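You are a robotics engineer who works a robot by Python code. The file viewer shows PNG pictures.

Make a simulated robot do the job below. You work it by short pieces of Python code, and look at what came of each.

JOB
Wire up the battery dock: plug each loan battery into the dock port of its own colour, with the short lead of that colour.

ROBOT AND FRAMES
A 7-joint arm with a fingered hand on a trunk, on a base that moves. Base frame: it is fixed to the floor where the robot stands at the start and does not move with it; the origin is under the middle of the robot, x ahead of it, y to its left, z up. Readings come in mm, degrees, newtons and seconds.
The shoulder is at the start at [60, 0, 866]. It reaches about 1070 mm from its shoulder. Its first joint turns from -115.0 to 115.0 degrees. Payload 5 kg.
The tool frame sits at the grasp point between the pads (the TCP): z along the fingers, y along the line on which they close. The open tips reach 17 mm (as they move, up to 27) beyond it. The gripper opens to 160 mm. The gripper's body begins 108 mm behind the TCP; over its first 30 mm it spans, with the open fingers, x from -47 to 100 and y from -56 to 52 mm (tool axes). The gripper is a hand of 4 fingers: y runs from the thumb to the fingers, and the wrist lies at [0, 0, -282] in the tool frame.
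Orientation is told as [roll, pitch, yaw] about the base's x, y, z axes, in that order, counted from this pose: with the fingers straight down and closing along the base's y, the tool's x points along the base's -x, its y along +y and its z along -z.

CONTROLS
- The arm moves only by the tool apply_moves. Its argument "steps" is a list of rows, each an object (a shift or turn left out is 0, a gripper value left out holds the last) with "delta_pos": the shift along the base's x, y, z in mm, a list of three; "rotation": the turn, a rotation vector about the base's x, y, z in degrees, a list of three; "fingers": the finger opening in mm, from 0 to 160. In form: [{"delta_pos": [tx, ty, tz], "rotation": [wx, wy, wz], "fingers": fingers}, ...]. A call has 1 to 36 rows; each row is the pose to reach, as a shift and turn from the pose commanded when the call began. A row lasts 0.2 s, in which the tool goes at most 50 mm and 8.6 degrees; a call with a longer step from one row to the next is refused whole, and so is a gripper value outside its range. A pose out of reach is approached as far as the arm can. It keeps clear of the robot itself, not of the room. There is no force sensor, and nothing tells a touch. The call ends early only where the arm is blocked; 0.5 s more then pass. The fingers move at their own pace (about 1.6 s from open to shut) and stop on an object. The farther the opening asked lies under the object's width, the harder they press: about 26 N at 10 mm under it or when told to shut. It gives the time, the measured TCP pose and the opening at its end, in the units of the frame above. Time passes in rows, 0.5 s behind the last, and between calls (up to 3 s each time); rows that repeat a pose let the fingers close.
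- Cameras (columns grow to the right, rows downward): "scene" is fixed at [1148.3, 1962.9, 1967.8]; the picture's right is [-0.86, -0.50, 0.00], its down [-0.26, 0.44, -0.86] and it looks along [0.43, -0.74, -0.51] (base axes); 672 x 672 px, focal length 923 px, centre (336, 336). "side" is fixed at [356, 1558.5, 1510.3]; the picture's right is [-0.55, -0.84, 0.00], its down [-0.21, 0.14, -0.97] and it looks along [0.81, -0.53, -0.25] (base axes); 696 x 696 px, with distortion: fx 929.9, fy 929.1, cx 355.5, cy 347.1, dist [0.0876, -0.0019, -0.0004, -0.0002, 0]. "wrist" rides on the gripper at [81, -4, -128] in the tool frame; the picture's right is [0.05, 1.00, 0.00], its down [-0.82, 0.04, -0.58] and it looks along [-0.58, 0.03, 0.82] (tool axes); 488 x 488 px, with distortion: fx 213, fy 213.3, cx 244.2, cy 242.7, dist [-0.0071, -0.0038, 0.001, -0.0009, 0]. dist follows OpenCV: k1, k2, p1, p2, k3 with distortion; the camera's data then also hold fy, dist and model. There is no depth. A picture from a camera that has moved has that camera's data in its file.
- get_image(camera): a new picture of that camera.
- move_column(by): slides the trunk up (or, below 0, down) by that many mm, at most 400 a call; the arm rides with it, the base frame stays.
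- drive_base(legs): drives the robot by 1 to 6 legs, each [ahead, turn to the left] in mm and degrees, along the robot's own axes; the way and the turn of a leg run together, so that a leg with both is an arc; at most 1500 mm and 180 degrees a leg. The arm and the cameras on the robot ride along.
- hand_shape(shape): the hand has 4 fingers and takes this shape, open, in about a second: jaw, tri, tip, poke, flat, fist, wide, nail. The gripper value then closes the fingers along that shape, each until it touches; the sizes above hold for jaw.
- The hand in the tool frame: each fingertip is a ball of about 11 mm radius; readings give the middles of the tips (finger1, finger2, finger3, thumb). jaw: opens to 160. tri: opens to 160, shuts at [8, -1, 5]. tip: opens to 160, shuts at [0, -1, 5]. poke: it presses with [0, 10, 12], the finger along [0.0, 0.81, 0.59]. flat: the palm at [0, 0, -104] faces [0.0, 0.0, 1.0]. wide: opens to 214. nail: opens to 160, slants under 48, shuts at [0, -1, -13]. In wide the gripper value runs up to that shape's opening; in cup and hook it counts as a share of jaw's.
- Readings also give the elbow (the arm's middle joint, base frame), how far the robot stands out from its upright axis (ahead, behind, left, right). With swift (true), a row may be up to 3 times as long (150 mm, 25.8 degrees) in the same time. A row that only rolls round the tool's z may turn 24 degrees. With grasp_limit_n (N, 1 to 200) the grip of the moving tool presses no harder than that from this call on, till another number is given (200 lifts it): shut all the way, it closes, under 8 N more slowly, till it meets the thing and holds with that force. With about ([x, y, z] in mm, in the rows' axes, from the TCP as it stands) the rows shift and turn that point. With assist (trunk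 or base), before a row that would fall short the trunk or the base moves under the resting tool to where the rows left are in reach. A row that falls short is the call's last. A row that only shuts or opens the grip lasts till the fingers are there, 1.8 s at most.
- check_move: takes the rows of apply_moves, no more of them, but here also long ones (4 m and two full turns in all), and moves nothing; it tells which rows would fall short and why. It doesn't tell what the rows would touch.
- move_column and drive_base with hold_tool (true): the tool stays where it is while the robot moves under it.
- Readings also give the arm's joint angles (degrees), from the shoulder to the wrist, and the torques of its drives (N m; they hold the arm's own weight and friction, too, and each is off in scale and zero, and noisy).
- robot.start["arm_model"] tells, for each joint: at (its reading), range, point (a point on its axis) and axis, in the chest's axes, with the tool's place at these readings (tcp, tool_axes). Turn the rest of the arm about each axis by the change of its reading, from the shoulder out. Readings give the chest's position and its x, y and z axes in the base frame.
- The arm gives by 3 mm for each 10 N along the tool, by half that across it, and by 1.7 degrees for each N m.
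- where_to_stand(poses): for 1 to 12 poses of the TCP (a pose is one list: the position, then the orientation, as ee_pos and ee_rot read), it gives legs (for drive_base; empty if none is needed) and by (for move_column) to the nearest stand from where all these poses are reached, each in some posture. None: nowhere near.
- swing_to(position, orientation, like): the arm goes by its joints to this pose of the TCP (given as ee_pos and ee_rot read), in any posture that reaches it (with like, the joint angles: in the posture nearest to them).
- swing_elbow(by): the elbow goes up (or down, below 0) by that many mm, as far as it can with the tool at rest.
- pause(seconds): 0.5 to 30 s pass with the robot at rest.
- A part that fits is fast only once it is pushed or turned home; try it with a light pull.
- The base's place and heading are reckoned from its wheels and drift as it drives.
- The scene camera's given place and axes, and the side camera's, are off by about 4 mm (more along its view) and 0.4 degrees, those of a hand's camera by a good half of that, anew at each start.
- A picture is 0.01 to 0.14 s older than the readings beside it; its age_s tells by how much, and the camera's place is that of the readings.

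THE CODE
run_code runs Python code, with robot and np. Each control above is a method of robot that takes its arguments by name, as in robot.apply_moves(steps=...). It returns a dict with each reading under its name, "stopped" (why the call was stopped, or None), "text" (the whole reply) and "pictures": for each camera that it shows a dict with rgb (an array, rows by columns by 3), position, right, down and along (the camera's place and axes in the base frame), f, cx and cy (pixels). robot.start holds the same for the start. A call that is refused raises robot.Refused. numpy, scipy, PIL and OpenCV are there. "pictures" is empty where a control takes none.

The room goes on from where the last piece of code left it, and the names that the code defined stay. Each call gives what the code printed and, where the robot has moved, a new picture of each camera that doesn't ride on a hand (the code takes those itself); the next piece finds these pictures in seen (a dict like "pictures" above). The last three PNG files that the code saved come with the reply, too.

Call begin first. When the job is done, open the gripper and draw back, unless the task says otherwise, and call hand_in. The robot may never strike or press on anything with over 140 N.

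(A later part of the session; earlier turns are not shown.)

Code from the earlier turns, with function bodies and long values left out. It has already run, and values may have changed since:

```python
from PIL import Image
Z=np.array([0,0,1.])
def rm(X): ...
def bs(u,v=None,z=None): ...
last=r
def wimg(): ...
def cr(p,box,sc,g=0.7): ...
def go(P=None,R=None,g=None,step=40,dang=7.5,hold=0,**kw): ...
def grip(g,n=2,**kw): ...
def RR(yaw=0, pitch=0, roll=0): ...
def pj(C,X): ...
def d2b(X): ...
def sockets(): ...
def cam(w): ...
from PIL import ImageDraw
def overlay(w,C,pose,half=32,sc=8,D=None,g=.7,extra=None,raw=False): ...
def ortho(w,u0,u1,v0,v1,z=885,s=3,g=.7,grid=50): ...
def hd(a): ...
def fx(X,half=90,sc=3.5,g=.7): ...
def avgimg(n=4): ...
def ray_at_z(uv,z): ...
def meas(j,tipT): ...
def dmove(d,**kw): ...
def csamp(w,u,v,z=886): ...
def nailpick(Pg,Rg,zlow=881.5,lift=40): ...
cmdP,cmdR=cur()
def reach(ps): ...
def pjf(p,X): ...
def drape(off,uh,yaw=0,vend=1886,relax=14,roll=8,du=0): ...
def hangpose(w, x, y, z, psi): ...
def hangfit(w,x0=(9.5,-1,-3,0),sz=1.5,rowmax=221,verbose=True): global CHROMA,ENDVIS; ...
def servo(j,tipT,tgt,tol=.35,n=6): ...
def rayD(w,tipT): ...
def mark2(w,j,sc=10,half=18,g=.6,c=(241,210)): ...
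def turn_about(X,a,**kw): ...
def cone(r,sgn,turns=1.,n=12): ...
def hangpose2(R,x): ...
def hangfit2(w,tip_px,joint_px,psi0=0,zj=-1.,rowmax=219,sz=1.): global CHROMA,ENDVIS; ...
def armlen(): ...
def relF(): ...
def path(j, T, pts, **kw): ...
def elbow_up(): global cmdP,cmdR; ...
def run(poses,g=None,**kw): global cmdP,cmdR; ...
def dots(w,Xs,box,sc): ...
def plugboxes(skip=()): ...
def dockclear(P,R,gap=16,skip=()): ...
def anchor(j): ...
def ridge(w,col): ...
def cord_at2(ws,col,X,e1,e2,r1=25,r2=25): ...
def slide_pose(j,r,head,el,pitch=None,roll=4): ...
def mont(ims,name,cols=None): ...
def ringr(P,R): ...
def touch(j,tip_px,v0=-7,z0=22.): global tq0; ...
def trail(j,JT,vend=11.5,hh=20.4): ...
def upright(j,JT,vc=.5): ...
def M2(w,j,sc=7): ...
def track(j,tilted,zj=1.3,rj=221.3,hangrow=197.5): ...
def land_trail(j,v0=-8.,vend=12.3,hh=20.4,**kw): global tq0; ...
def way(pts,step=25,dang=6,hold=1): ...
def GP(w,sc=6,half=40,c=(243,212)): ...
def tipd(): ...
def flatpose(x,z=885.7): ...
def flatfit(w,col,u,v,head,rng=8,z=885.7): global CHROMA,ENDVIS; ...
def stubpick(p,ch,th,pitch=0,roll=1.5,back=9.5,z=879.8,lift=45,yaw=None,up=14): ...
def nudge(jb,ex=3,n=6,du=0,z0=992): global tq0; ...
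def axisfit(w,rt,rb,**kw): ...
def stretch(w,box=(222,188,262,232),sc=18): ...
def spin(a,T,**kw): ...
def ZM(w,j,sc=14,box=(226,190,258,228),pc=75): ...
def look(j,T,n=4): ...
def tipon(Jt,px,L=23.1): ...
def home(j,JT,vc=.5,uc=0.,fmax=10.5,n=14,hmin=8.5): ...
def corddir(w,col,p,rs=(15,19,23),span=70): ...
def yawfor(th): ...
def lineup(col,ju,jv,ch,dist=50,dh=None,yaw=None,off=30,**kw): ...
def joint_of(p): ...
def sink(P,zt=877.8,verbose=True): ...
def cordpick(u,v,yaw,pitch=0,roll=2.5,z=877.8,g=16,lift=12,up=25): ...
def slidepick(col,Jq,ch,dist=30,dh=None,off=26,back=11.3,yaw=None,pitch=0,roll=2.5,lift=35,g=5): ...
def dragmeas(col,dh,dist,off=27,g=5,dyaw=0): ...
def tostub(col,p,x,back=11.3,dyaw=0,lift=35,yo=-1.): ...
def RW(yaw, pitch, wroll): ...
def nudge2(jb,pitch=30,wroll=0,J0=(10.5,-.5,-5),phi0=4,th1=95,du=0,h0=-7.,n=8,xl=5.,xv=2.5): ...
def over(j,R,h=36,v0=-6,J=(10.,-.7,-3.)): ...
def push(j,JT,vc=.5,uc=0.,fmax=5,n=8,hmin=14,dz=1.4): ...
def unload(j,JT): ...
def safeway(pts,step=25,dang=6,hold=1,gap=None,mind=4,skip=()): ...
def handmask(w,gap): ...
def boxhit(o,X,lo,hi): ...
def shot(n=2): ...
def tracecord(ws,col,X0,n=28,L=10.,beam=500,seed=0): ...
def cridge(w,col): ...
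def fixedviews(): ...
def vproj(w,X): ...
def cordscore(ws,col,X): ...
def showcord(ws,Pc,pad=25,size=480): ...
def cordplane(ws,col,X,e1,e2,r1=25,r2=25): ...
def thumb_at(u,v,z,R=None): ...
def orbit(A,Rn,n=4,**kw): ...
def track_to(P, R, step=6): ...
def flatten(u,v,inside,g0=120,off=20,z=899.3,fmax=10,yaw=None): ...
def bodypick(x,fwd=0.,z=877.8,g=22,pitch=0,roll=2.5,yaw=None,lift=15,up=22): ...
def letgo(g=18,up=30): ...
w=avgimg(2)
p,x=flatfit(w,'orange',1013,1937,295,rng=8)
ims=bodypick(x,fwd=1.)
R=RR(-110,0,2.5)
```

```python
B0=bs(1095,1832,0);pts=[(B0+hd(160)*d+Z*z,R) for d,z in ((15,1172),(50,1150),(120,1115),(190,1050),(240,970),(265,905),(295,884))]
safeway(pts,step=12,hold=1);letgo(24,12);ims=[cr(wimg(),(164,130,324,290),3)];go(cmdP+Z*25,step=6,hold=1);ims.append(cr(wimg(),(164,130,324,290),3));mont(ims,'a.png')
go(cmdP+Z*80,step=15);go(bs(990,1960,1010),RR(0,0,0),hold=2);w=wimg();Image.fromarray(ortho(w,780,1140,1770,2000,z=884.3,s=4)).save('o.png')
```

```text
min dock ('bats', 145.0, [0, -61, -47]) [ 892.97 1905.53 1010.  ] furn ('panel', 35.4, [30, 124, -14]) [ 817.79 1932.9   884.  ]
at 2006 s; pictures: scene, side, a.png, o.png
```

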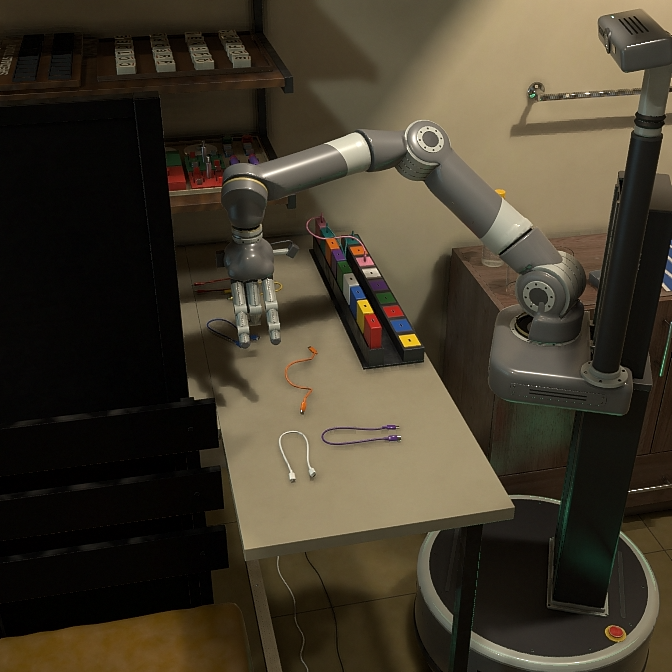

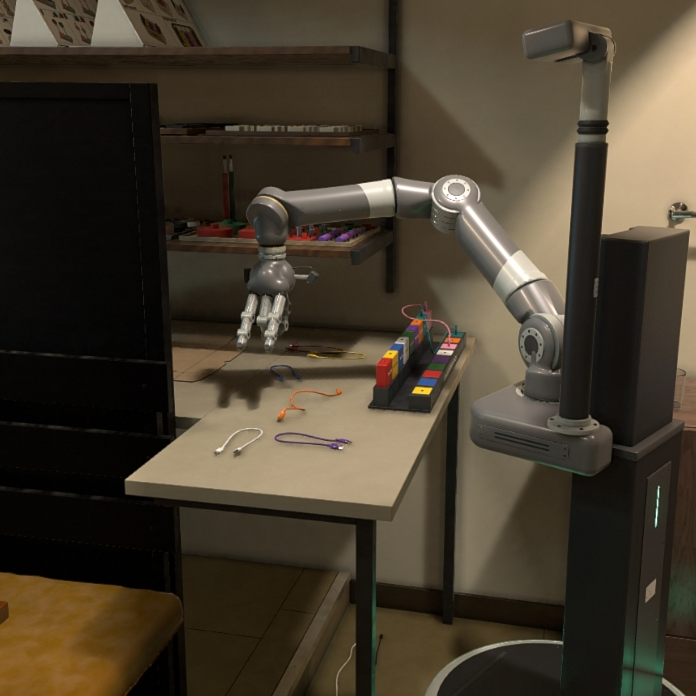

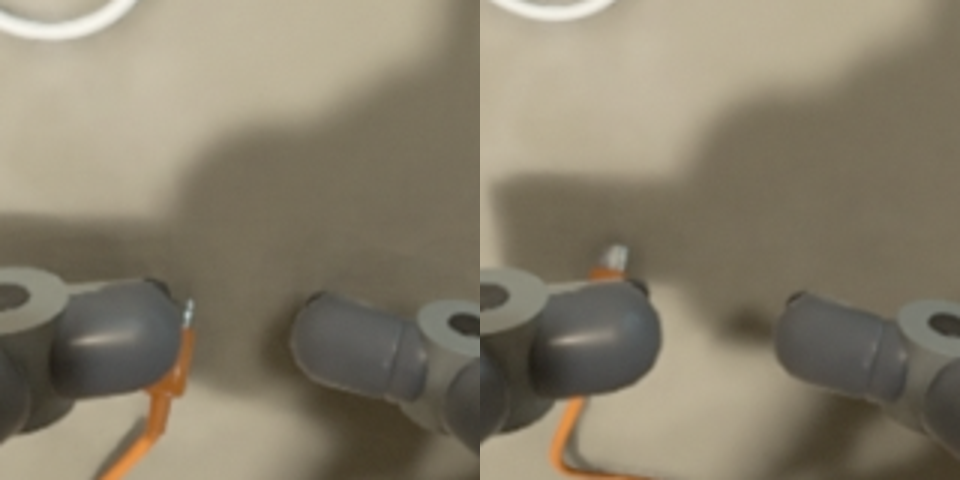

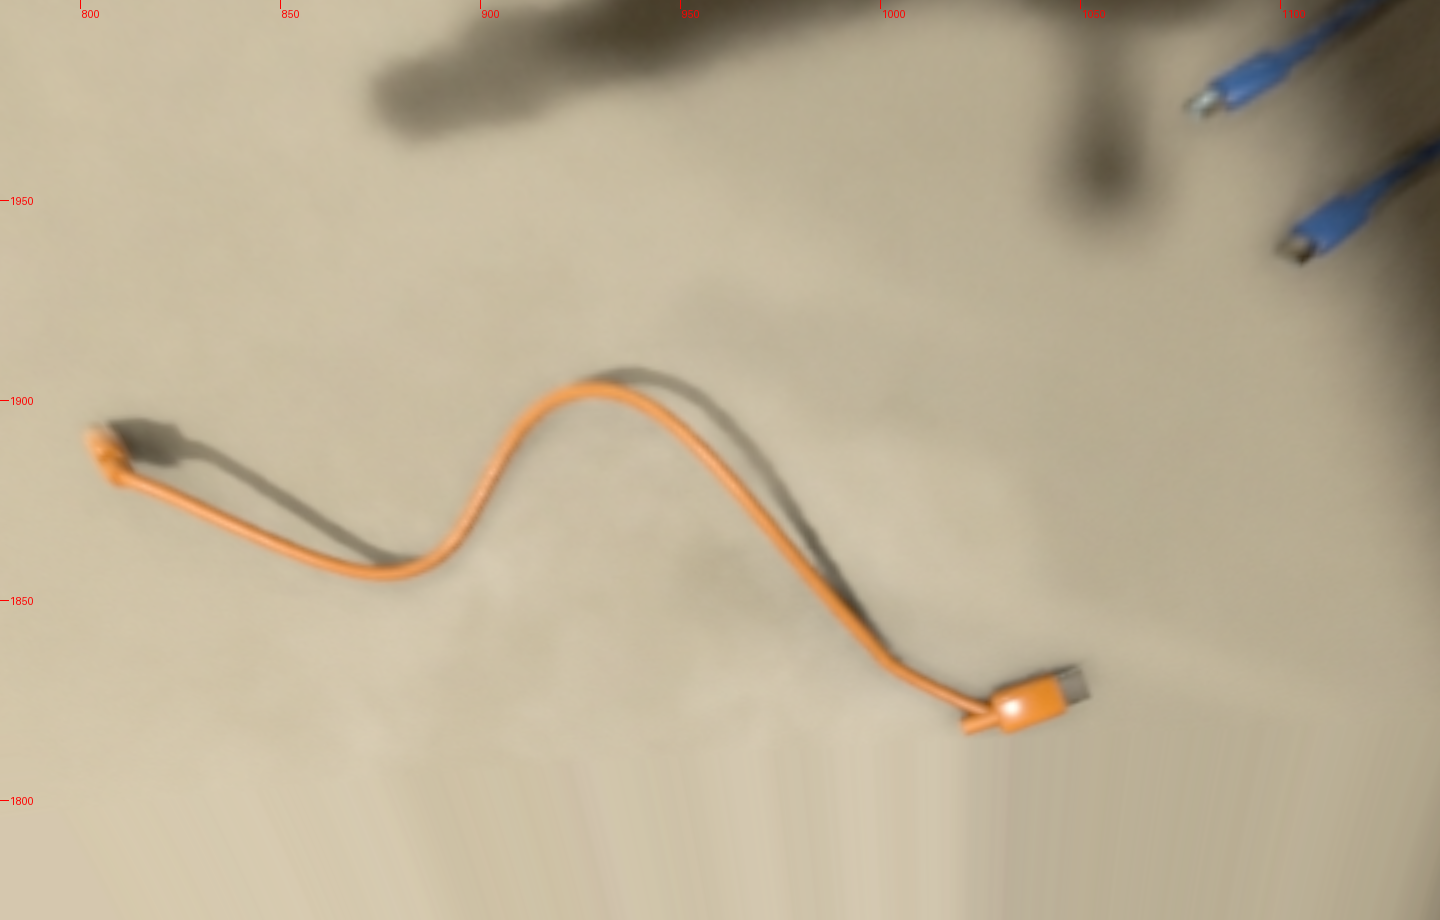

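```python
print(dockclear(bs(997,1840,877.8),RR(27,0,2.5)))
go(bs(997,1840,960),RR(27,0,2.5),g=16,hold=1)
ims=cordpick(997,1840,27,lift=4)[1:];z=rm(cmdP)[2]
way([(bs(1010,1870,z),RR(5,0,2.5)),(bs(1005,1895,z),RR(-5,0,2.5)),(bs(990,1925,z),RR(-5,0,2.5))],step=6,hold=1);ims.append(cr(wimg(),(164,110,324,270),3))
go(cmdP-Z*2.5,step=3,hold=1);grip(5,4,grasp_limit_n=200);w=avgimg(2);ims.append(cr(w,(164,110,324,270),3));mont(ims[1:],'a.png')
c=rm(cmdP);Image.fromarray(ortho(w,c[0]-35,c[0]+55,c[1]-80,c[1]+10,z=884.5,s=9,grid=10)).save('o.png')
```

```text
(('desk', -8.6, [0, -26, -2]), ('desk', -15.8, [-30, 100, 4]), ('shelf1', 161.7, [0, 0, -290]))
sunk [ 996.47 1841.51  878.7 ] cmd [ 996.63 1839.49  877.8 ] tq -19.35
shut 21.799999999999997 [ 996.42 1840.73  879.2 ] -19.49
at 2020 s; pictures: scene, side, a.png, o.png
```

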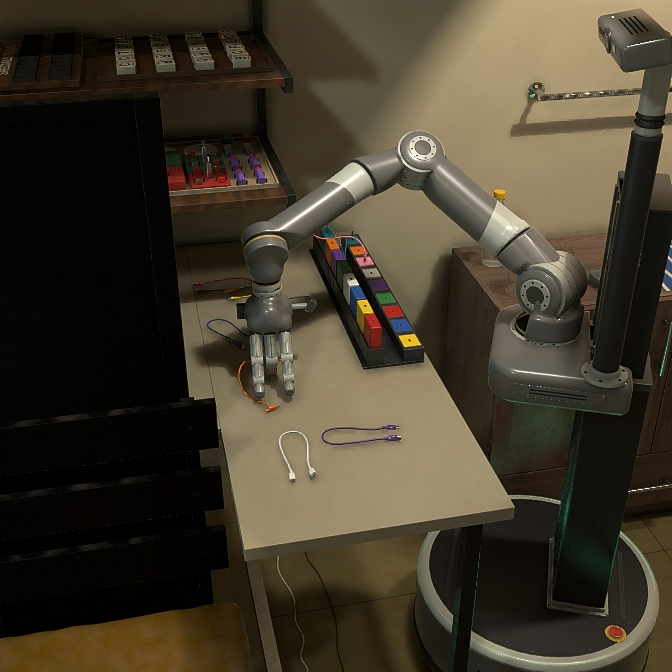

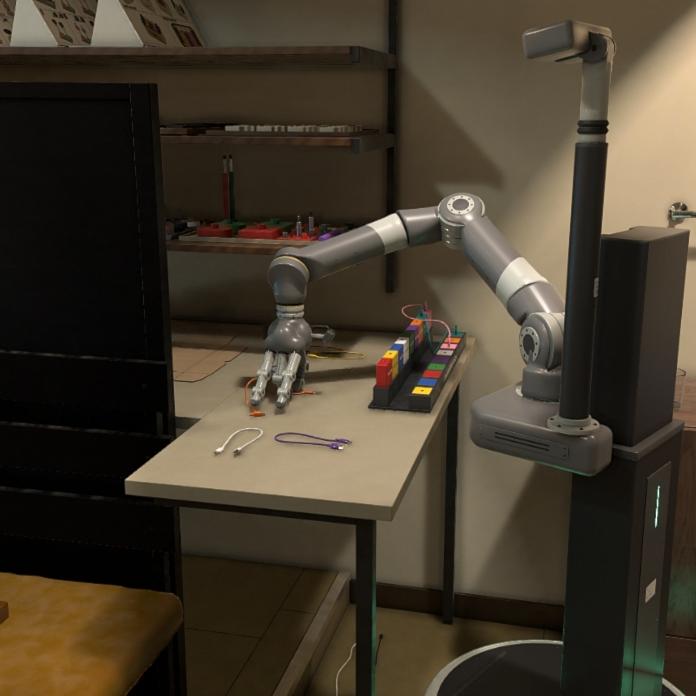

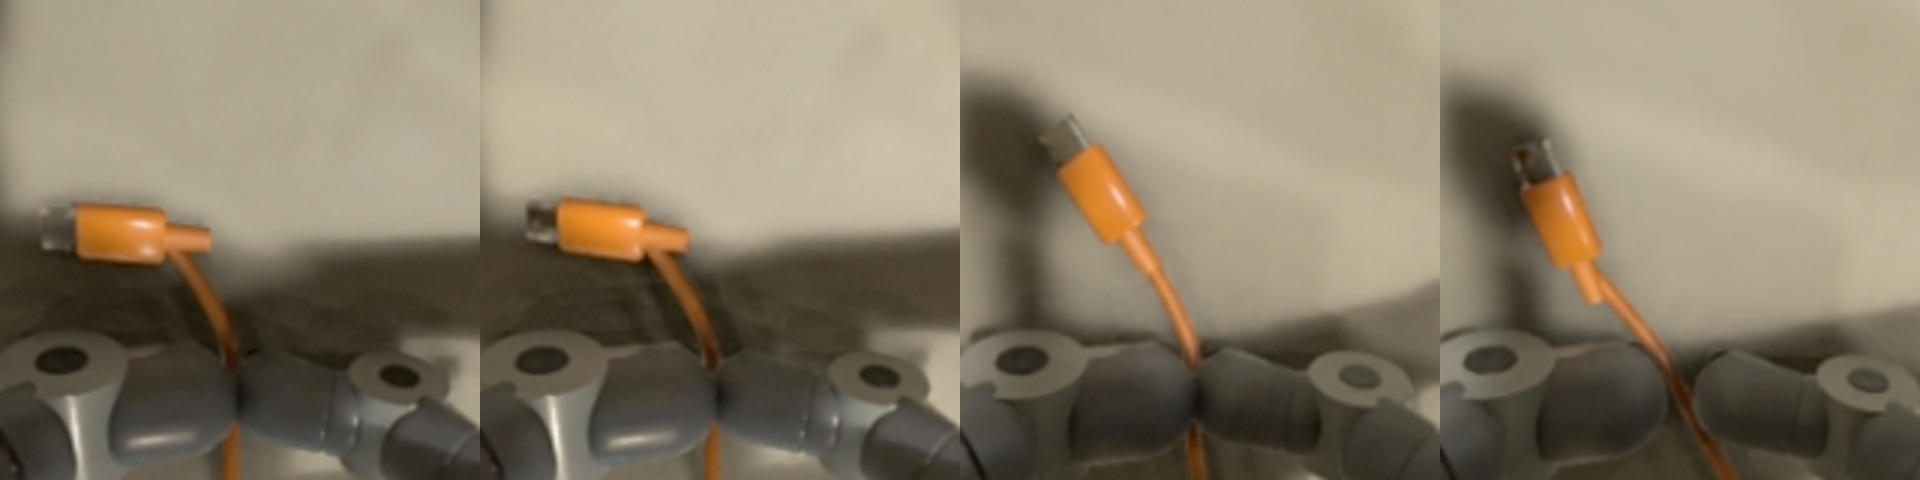

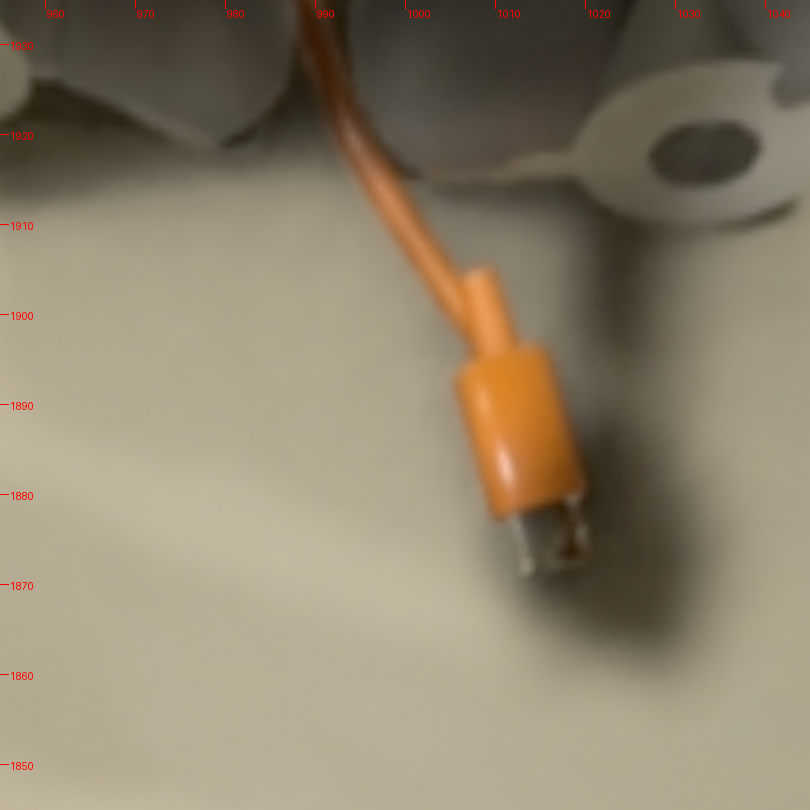

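```python
grip(9,3);J=bs(1011,1895,879.8);go(J-hd(304)*25,RR(30,0,2.5),step=4,dang=5,hold=1)
p,x,Jt,ims=dragmeas('orange',312,22,off=26,dyaw=-3);mont(ims,'a.png')
```

```text
shut 19.200000000000003
coarse 0.98 [1000.83 1904.97  885.7 ] 307.09966743734515
flat [ 999.45 1905.53  298.29] 69.8
joint in tool [24.19 -2.53 -5.31] tool heading 297.09966743734515 cord 309.2841011953233
at 2030 s; pictures: scene, side, a.png
```

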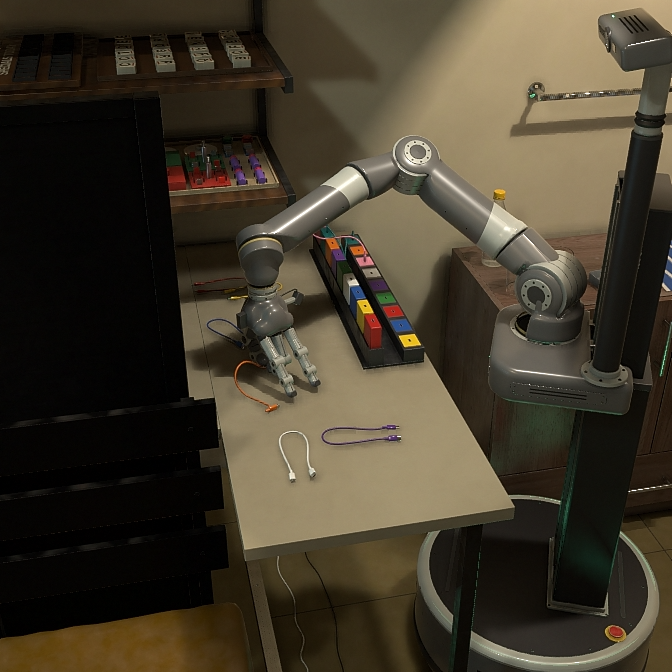

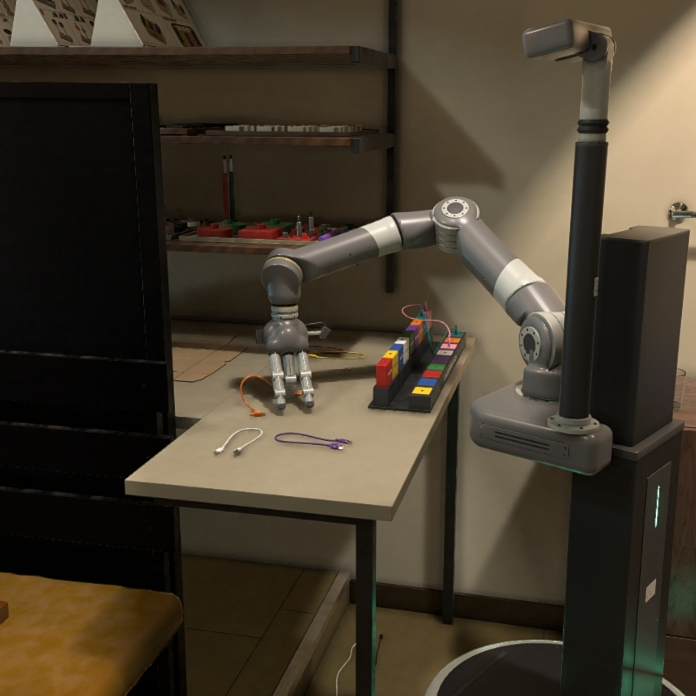

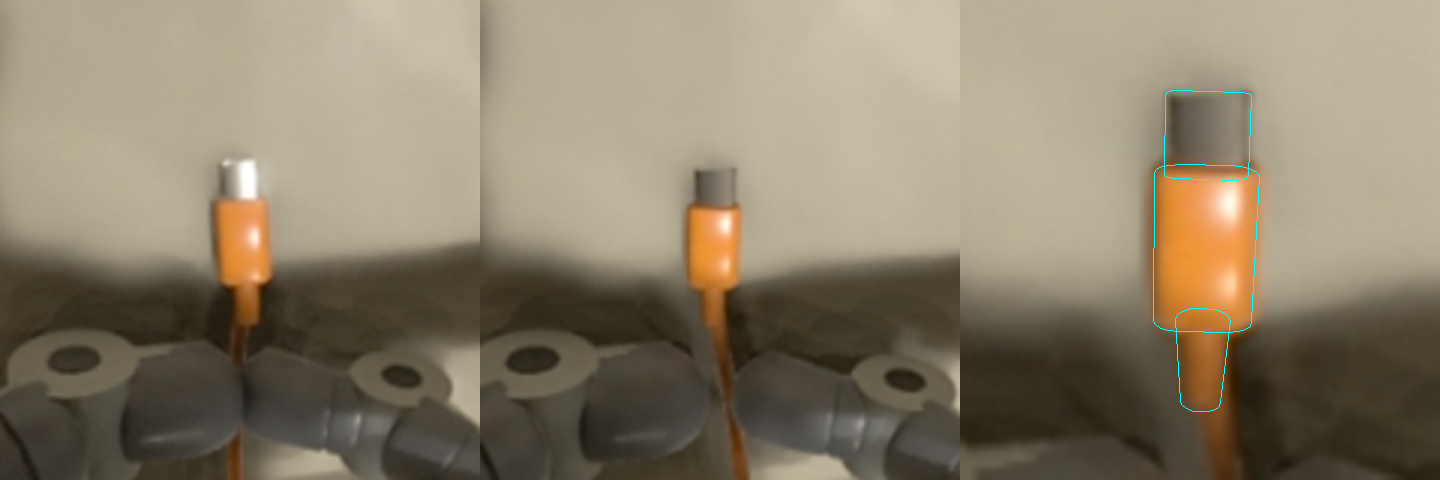

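```python
ims=tostub('orange',p,x,dyaw=4);mont(ims,'a.png')
```

```text
coarse 0.91 [ 998.76 1904.8   885.7 ] 298.29006126456693
flat [ 999.19 1904.97  299.06] 67.4
joint in tool [11.6  -0.73 -6.79]
coarse 0.95 [ 999.87 1905.7   885.7 ] 299.06338458506127
flat [1000.22 1905.71  298.94] 62.1
joint in tool [10.99 -1.07 -6.78]
shut 19.6 [ 989.04 1920.63  879.8 ]
at 2036 s; pictures: scene, side, a.png
```

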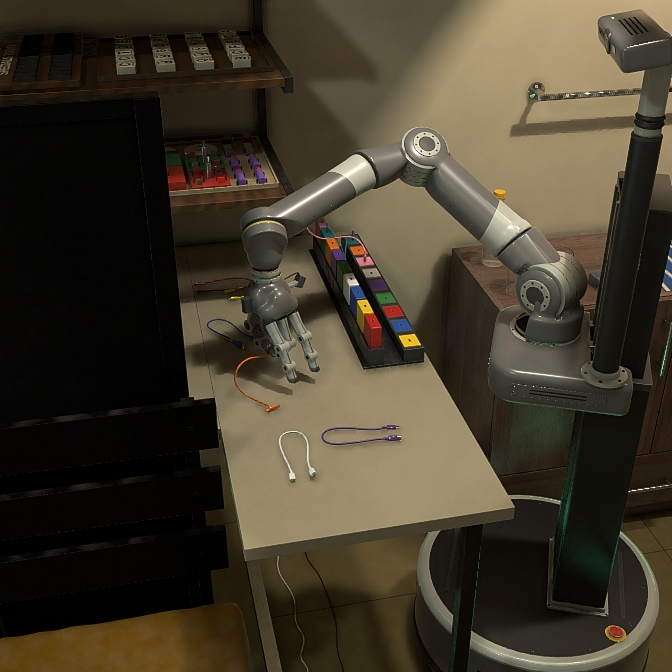

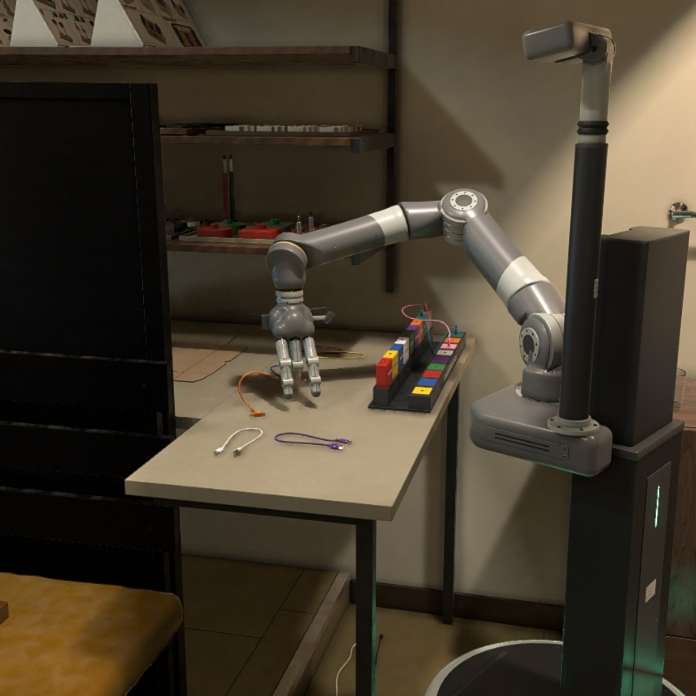

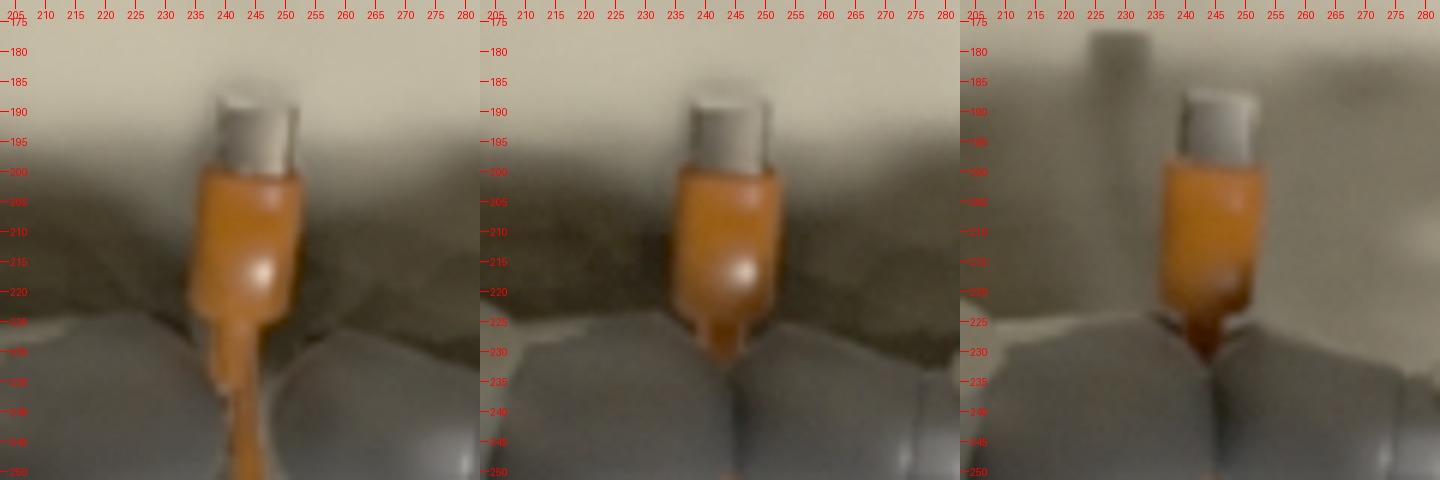

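```python
way([(bs(985,1850,1010),RR(10,15,0))],step=15);ims=nudge2(9);mont(ims,'a.png',6)
```

```text
(('bats', 17.1, [0, -33, -13]), ('shelf1', 225.9, [-20, -26, -125])) ('bats', 19.1, [0, -19, -2])
34 [ 0.4  0.3  0.1 -0.   0.   0.1  0.1]
42 [-0.2  0.2 -0.3 -0.3  0.   0.   0. ]
49 [-0.5  0.5 -0.2  0.1  0.1 -0.1 -0. ]
57 [ 0.3  0.6  0.1 -0.3  0.2  0.1  0. ]
64 [ 0.2  0.5 -0.2 -0.2  0.1  0.1  0. ]
72 [-0.4  0.   0.1 -0.   0.   0.   0.1]
80 [ 0.3  0.4 -0.2 -0.1 -0.1  0.   0.1]
87 [ 0.1  0.5 -0.3 -0.3  0.   0.   0. ]
95 [ 0.   1.  -0.5 -0.6  0.1  0.1  0. ]
19.6
at 2056 s; pictures: scene, side, a.png
```

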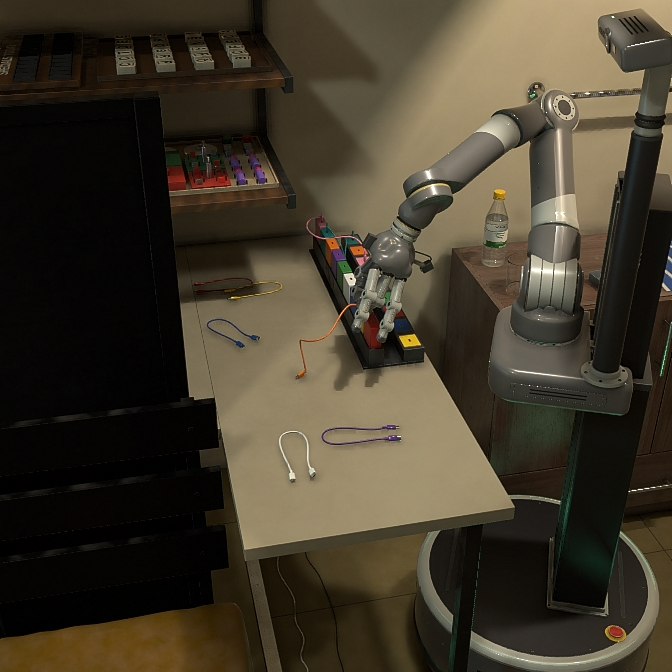

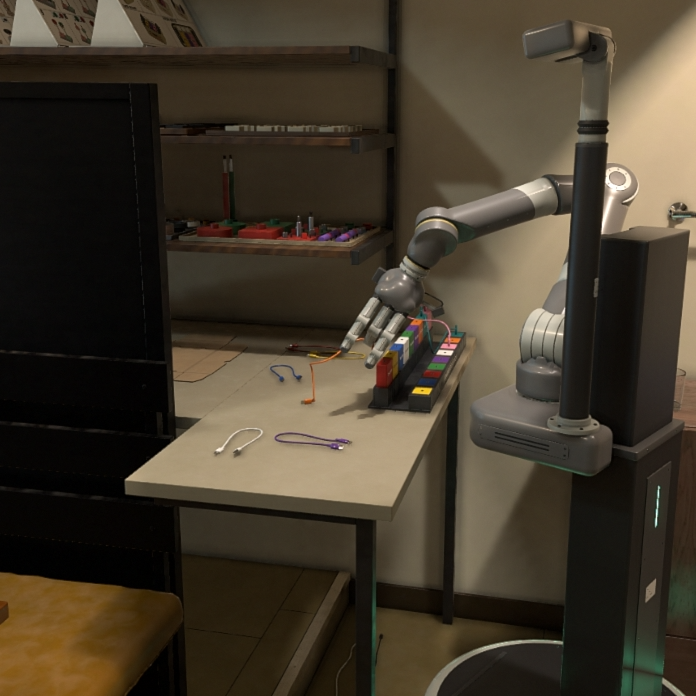

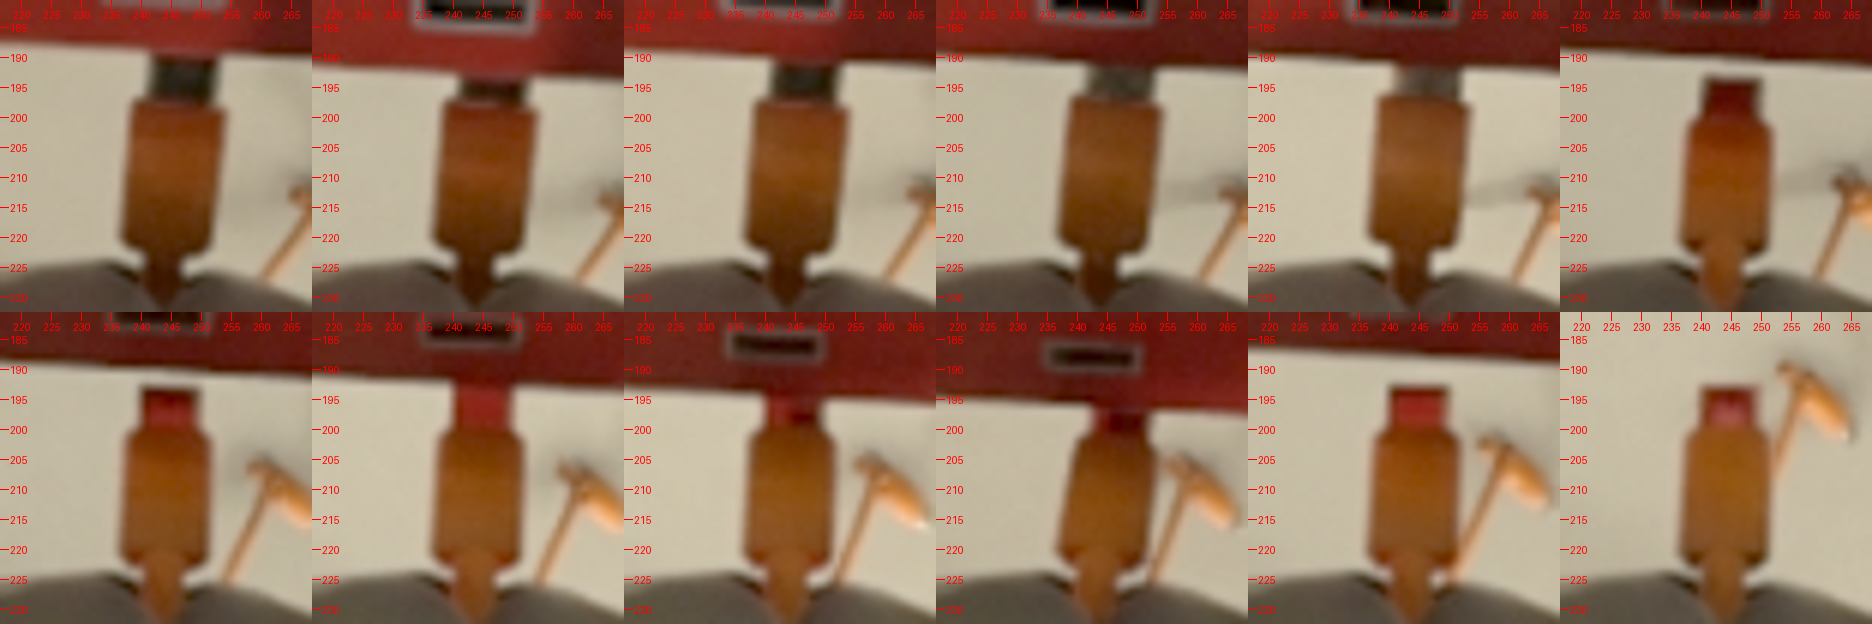

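```python
j=15;Rh=RW(.5,20,8);P=over(j,Rh);JT=ray_at_z((243.3,222.5),-4.);print(JT,rm(P))
safeway([(bs(1000,1750,1030),Rh),(bs(1340,1740,1035),Rh),(P+Z*12,Rh),(P,Rh)],step=12,hold=4)
w=shot(3);mont([GP(w,8,30,(243,207)),ZM(w,j,10,(220,180,266,228))],'a.png');mont(fx(bs(1270,1780,930),half=65,sc=6),'b.png')
```

```text
(('plug16', 24.4, [0, -33, -13]), ('shelf1', 88.8, [-52, 0, -137])) ('bats', 2.8, [30, 100, 4])
[10.07 -0.37 -4.  ] [1367.87 1713.22 1017.39]
min dock ('plug16', 24.4, [0, -33, -13]) [1367.87 1713.22 1017.39] furn ('shelf1', 58.2, [-52, 0, -137]) [1211.03 1743.79 1033.1 ]
at 2065 s; pictures: scene, side, a.png, b.png
```

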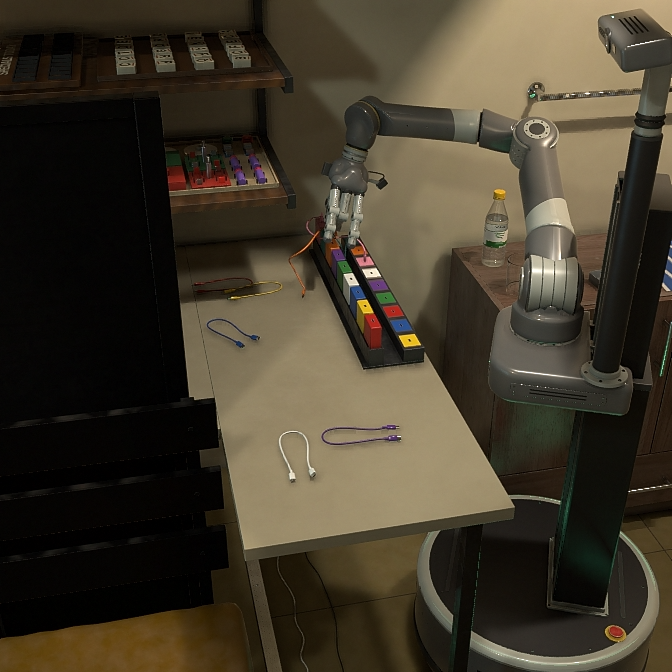

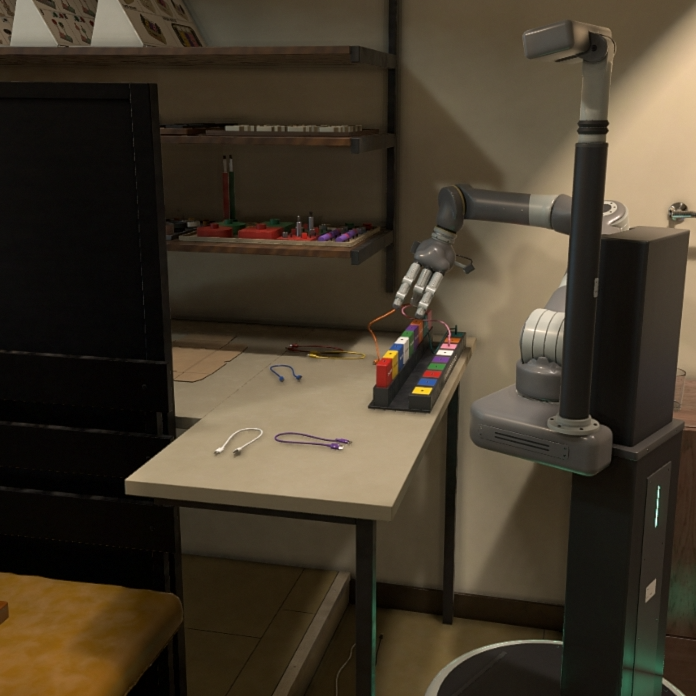

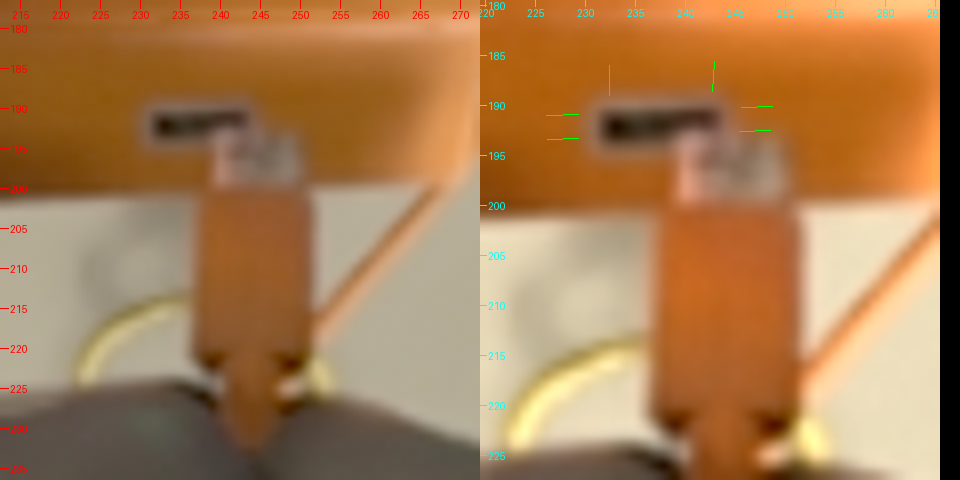

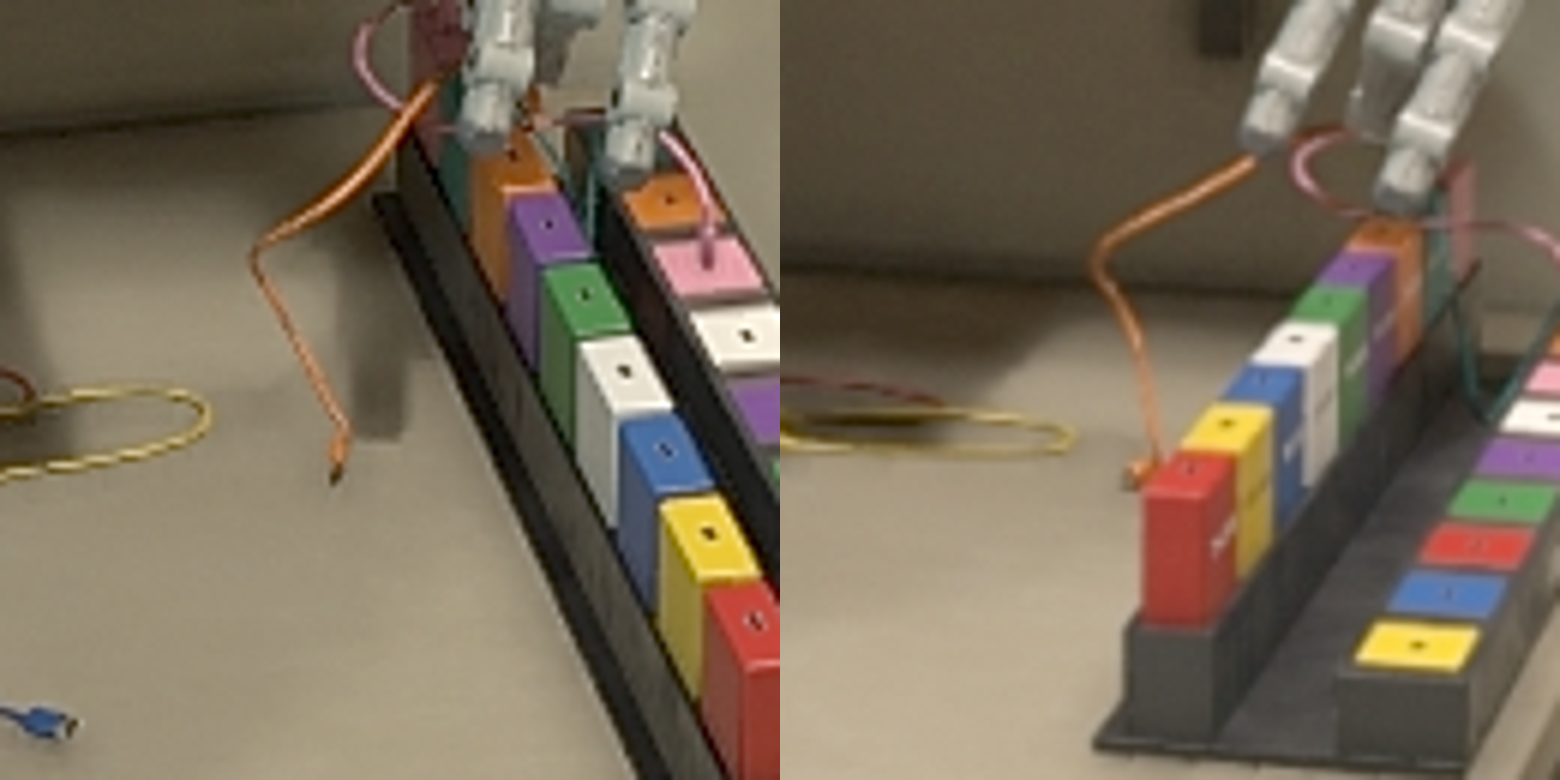

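```python
AX0=[244.3,243.7];BX=(222,180,264,228)
w,J,Tp,ims=land_trail(j,v0=-7.,hh=19.9,zj=-4.,rj=222.5,hangrow=194.5)
w,t_=look(j,JT);mont(ims+[ZM(w,j,10,BX)],'a.png')
```

```text
hang [ 3.66 -6.8  26.64] [-0.21 -9.58  3.54]
  trail [-0.25  4.74 19.29] tip u 0.71
  trail [-0.91  7.56 19.61] tip u -0.06
  trail [-0.28 10.36 19.24] tip u -0.12
  trail [ 0.44 12.61 20.24] tip u 0.18
[ 0.57 12.62 20.2 ] -1.4
at 2071 s; pictures: scene, side, a.png
```

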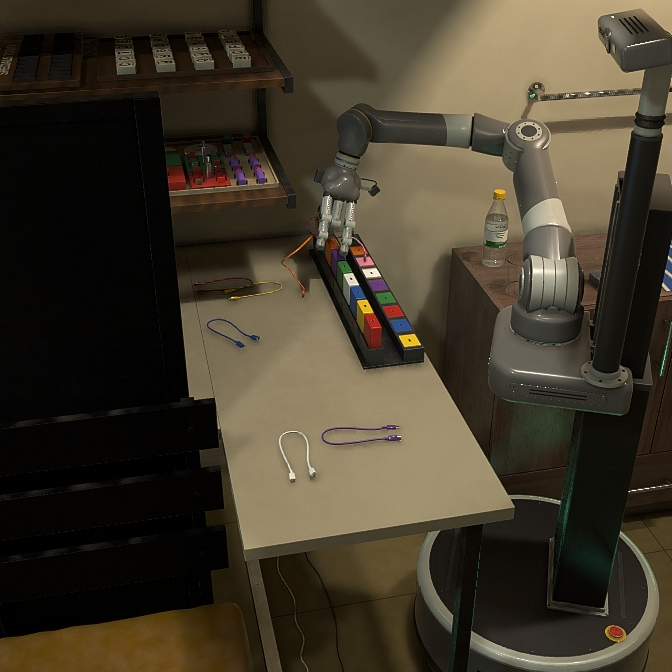

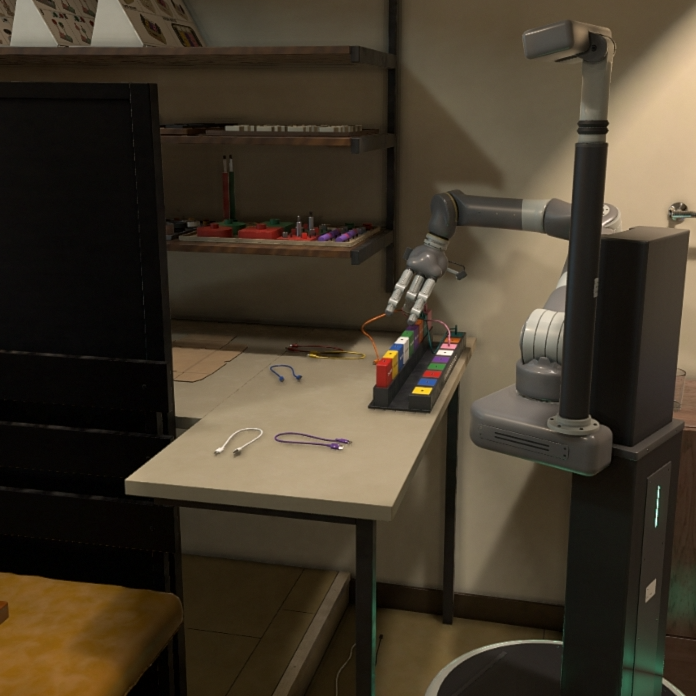

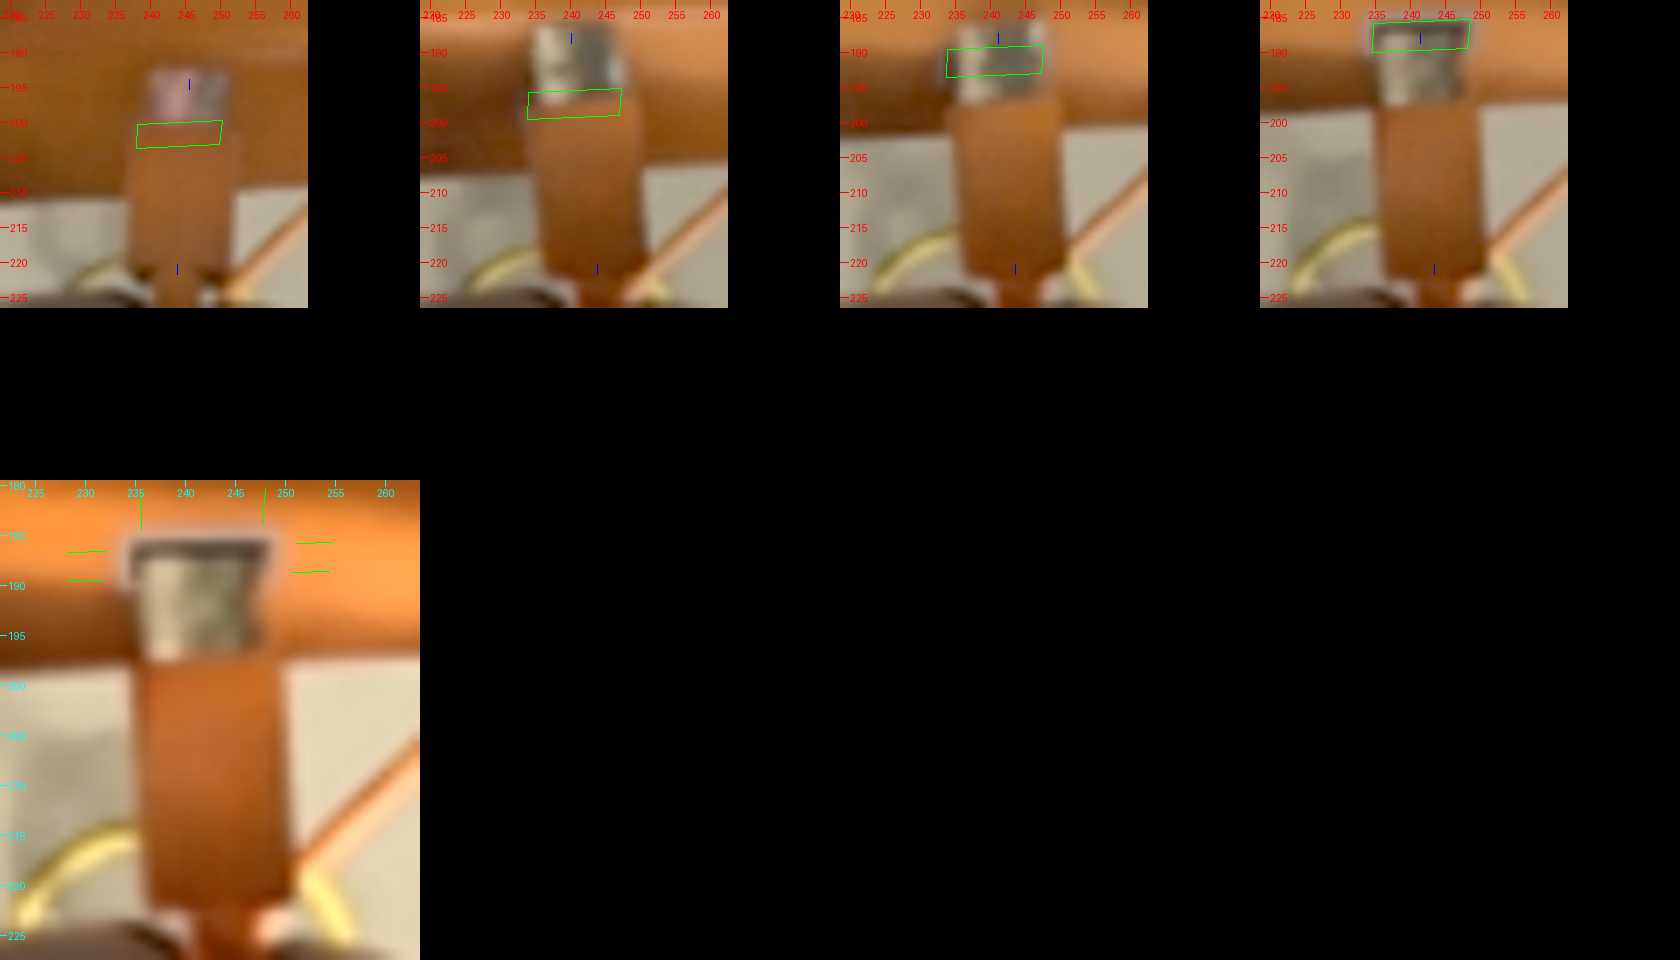

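```python
def upr(j,JT,tg=((0,12.6,19.3),(0,9,20.2),(0,5.5,20.5),(0,2.7,20.6),(0,.6,20.4))):
    w,t_=meas(j,JT);ims=[]
    for q in tg:
        e=np.array(q)-t_;e[2]=np.clip(e[2],-1.2,1);dmove(e*[.5,.9,.8]);w,t_=look(j,JT,2);ims.append(ZM(w,j,7,BX))
        if relF()>5:break
    return ims
ims=upr(j,JT);mont(ims,'a.png')
```

```text
[ 0.7  12.22 20.29] -0.4
[-0.38  9.57 20.61] 0.8
[ 0.66  5.21 21.86] 3.2
[ 0.23  3.25 22.33] 2.8
[ 1.02  0.15 22.21] 4.3
at 2075 s; pictures: scene, side, a.png
```

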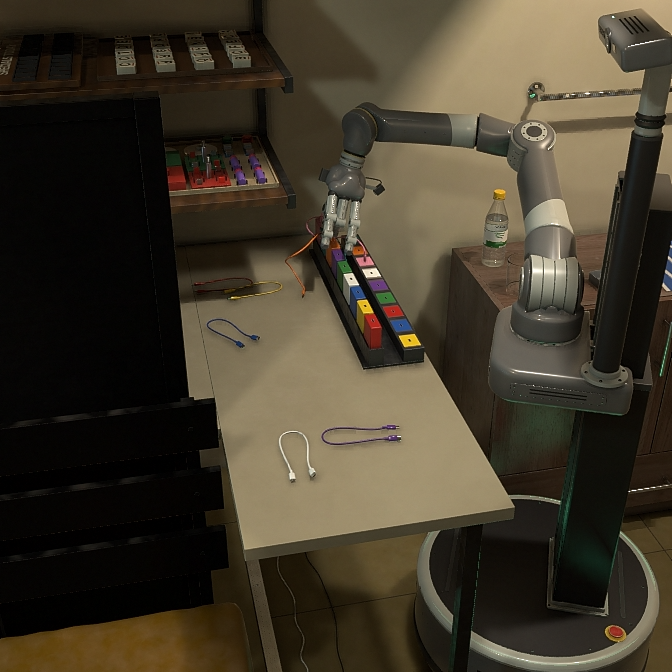

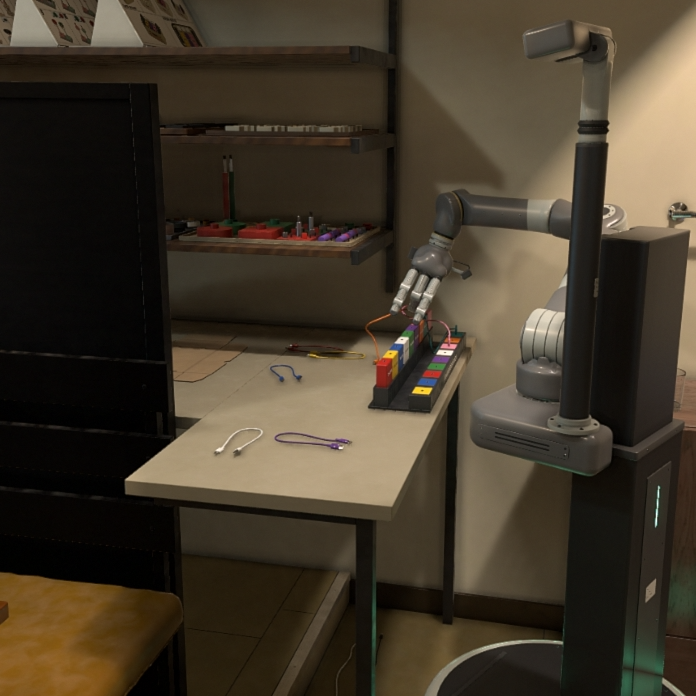

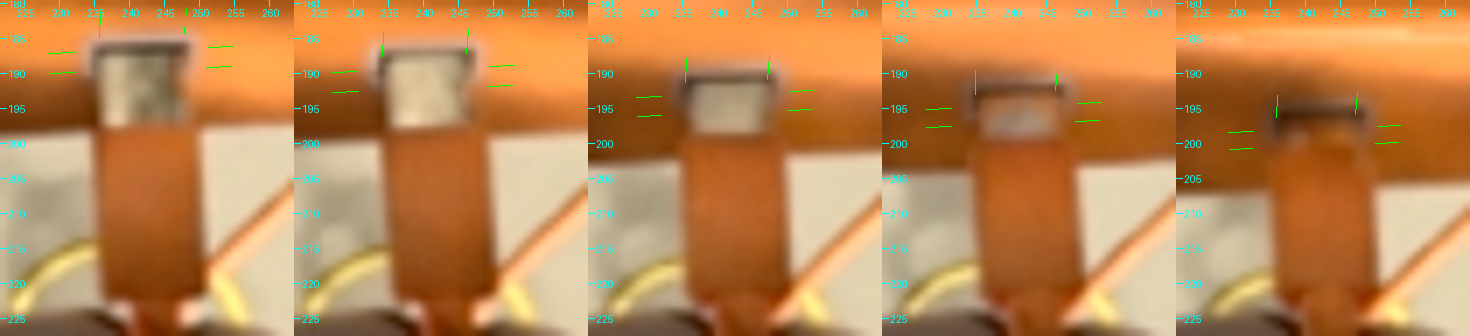

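```python
w,t_=look(j,JT,4);ims=[ZM(w,j,8,(205,165,280,228),pc=90)];print(w['ns'])
dmove([-.5,0,1.5]);w,t_=look(j,JT,4);ims.append(ZM(w,j,8,(205,165,280,228),pc=90));mont(ims,'a.png')
im=Image.fromarray(cr(w,(120,90,380,260),5));d=ImageDraw.Draw(im)
for k,c in enumerate(sockets()):
    q=(pj(cam(w),d2b(c))-[120,90]+.5)*5;d.ellipse([q[0]-3,q[1]-3,q[0]+3,q[1]+3],fill=(0,255,0))
im.save('b.png')
```

```text
[ 1.03  0.15 22.2 ] 4.3
(3, 91)
[ 0.4   0.71 22.18] 3.3
at 2075 s; pictures: scene, side, a.png, b.png
```

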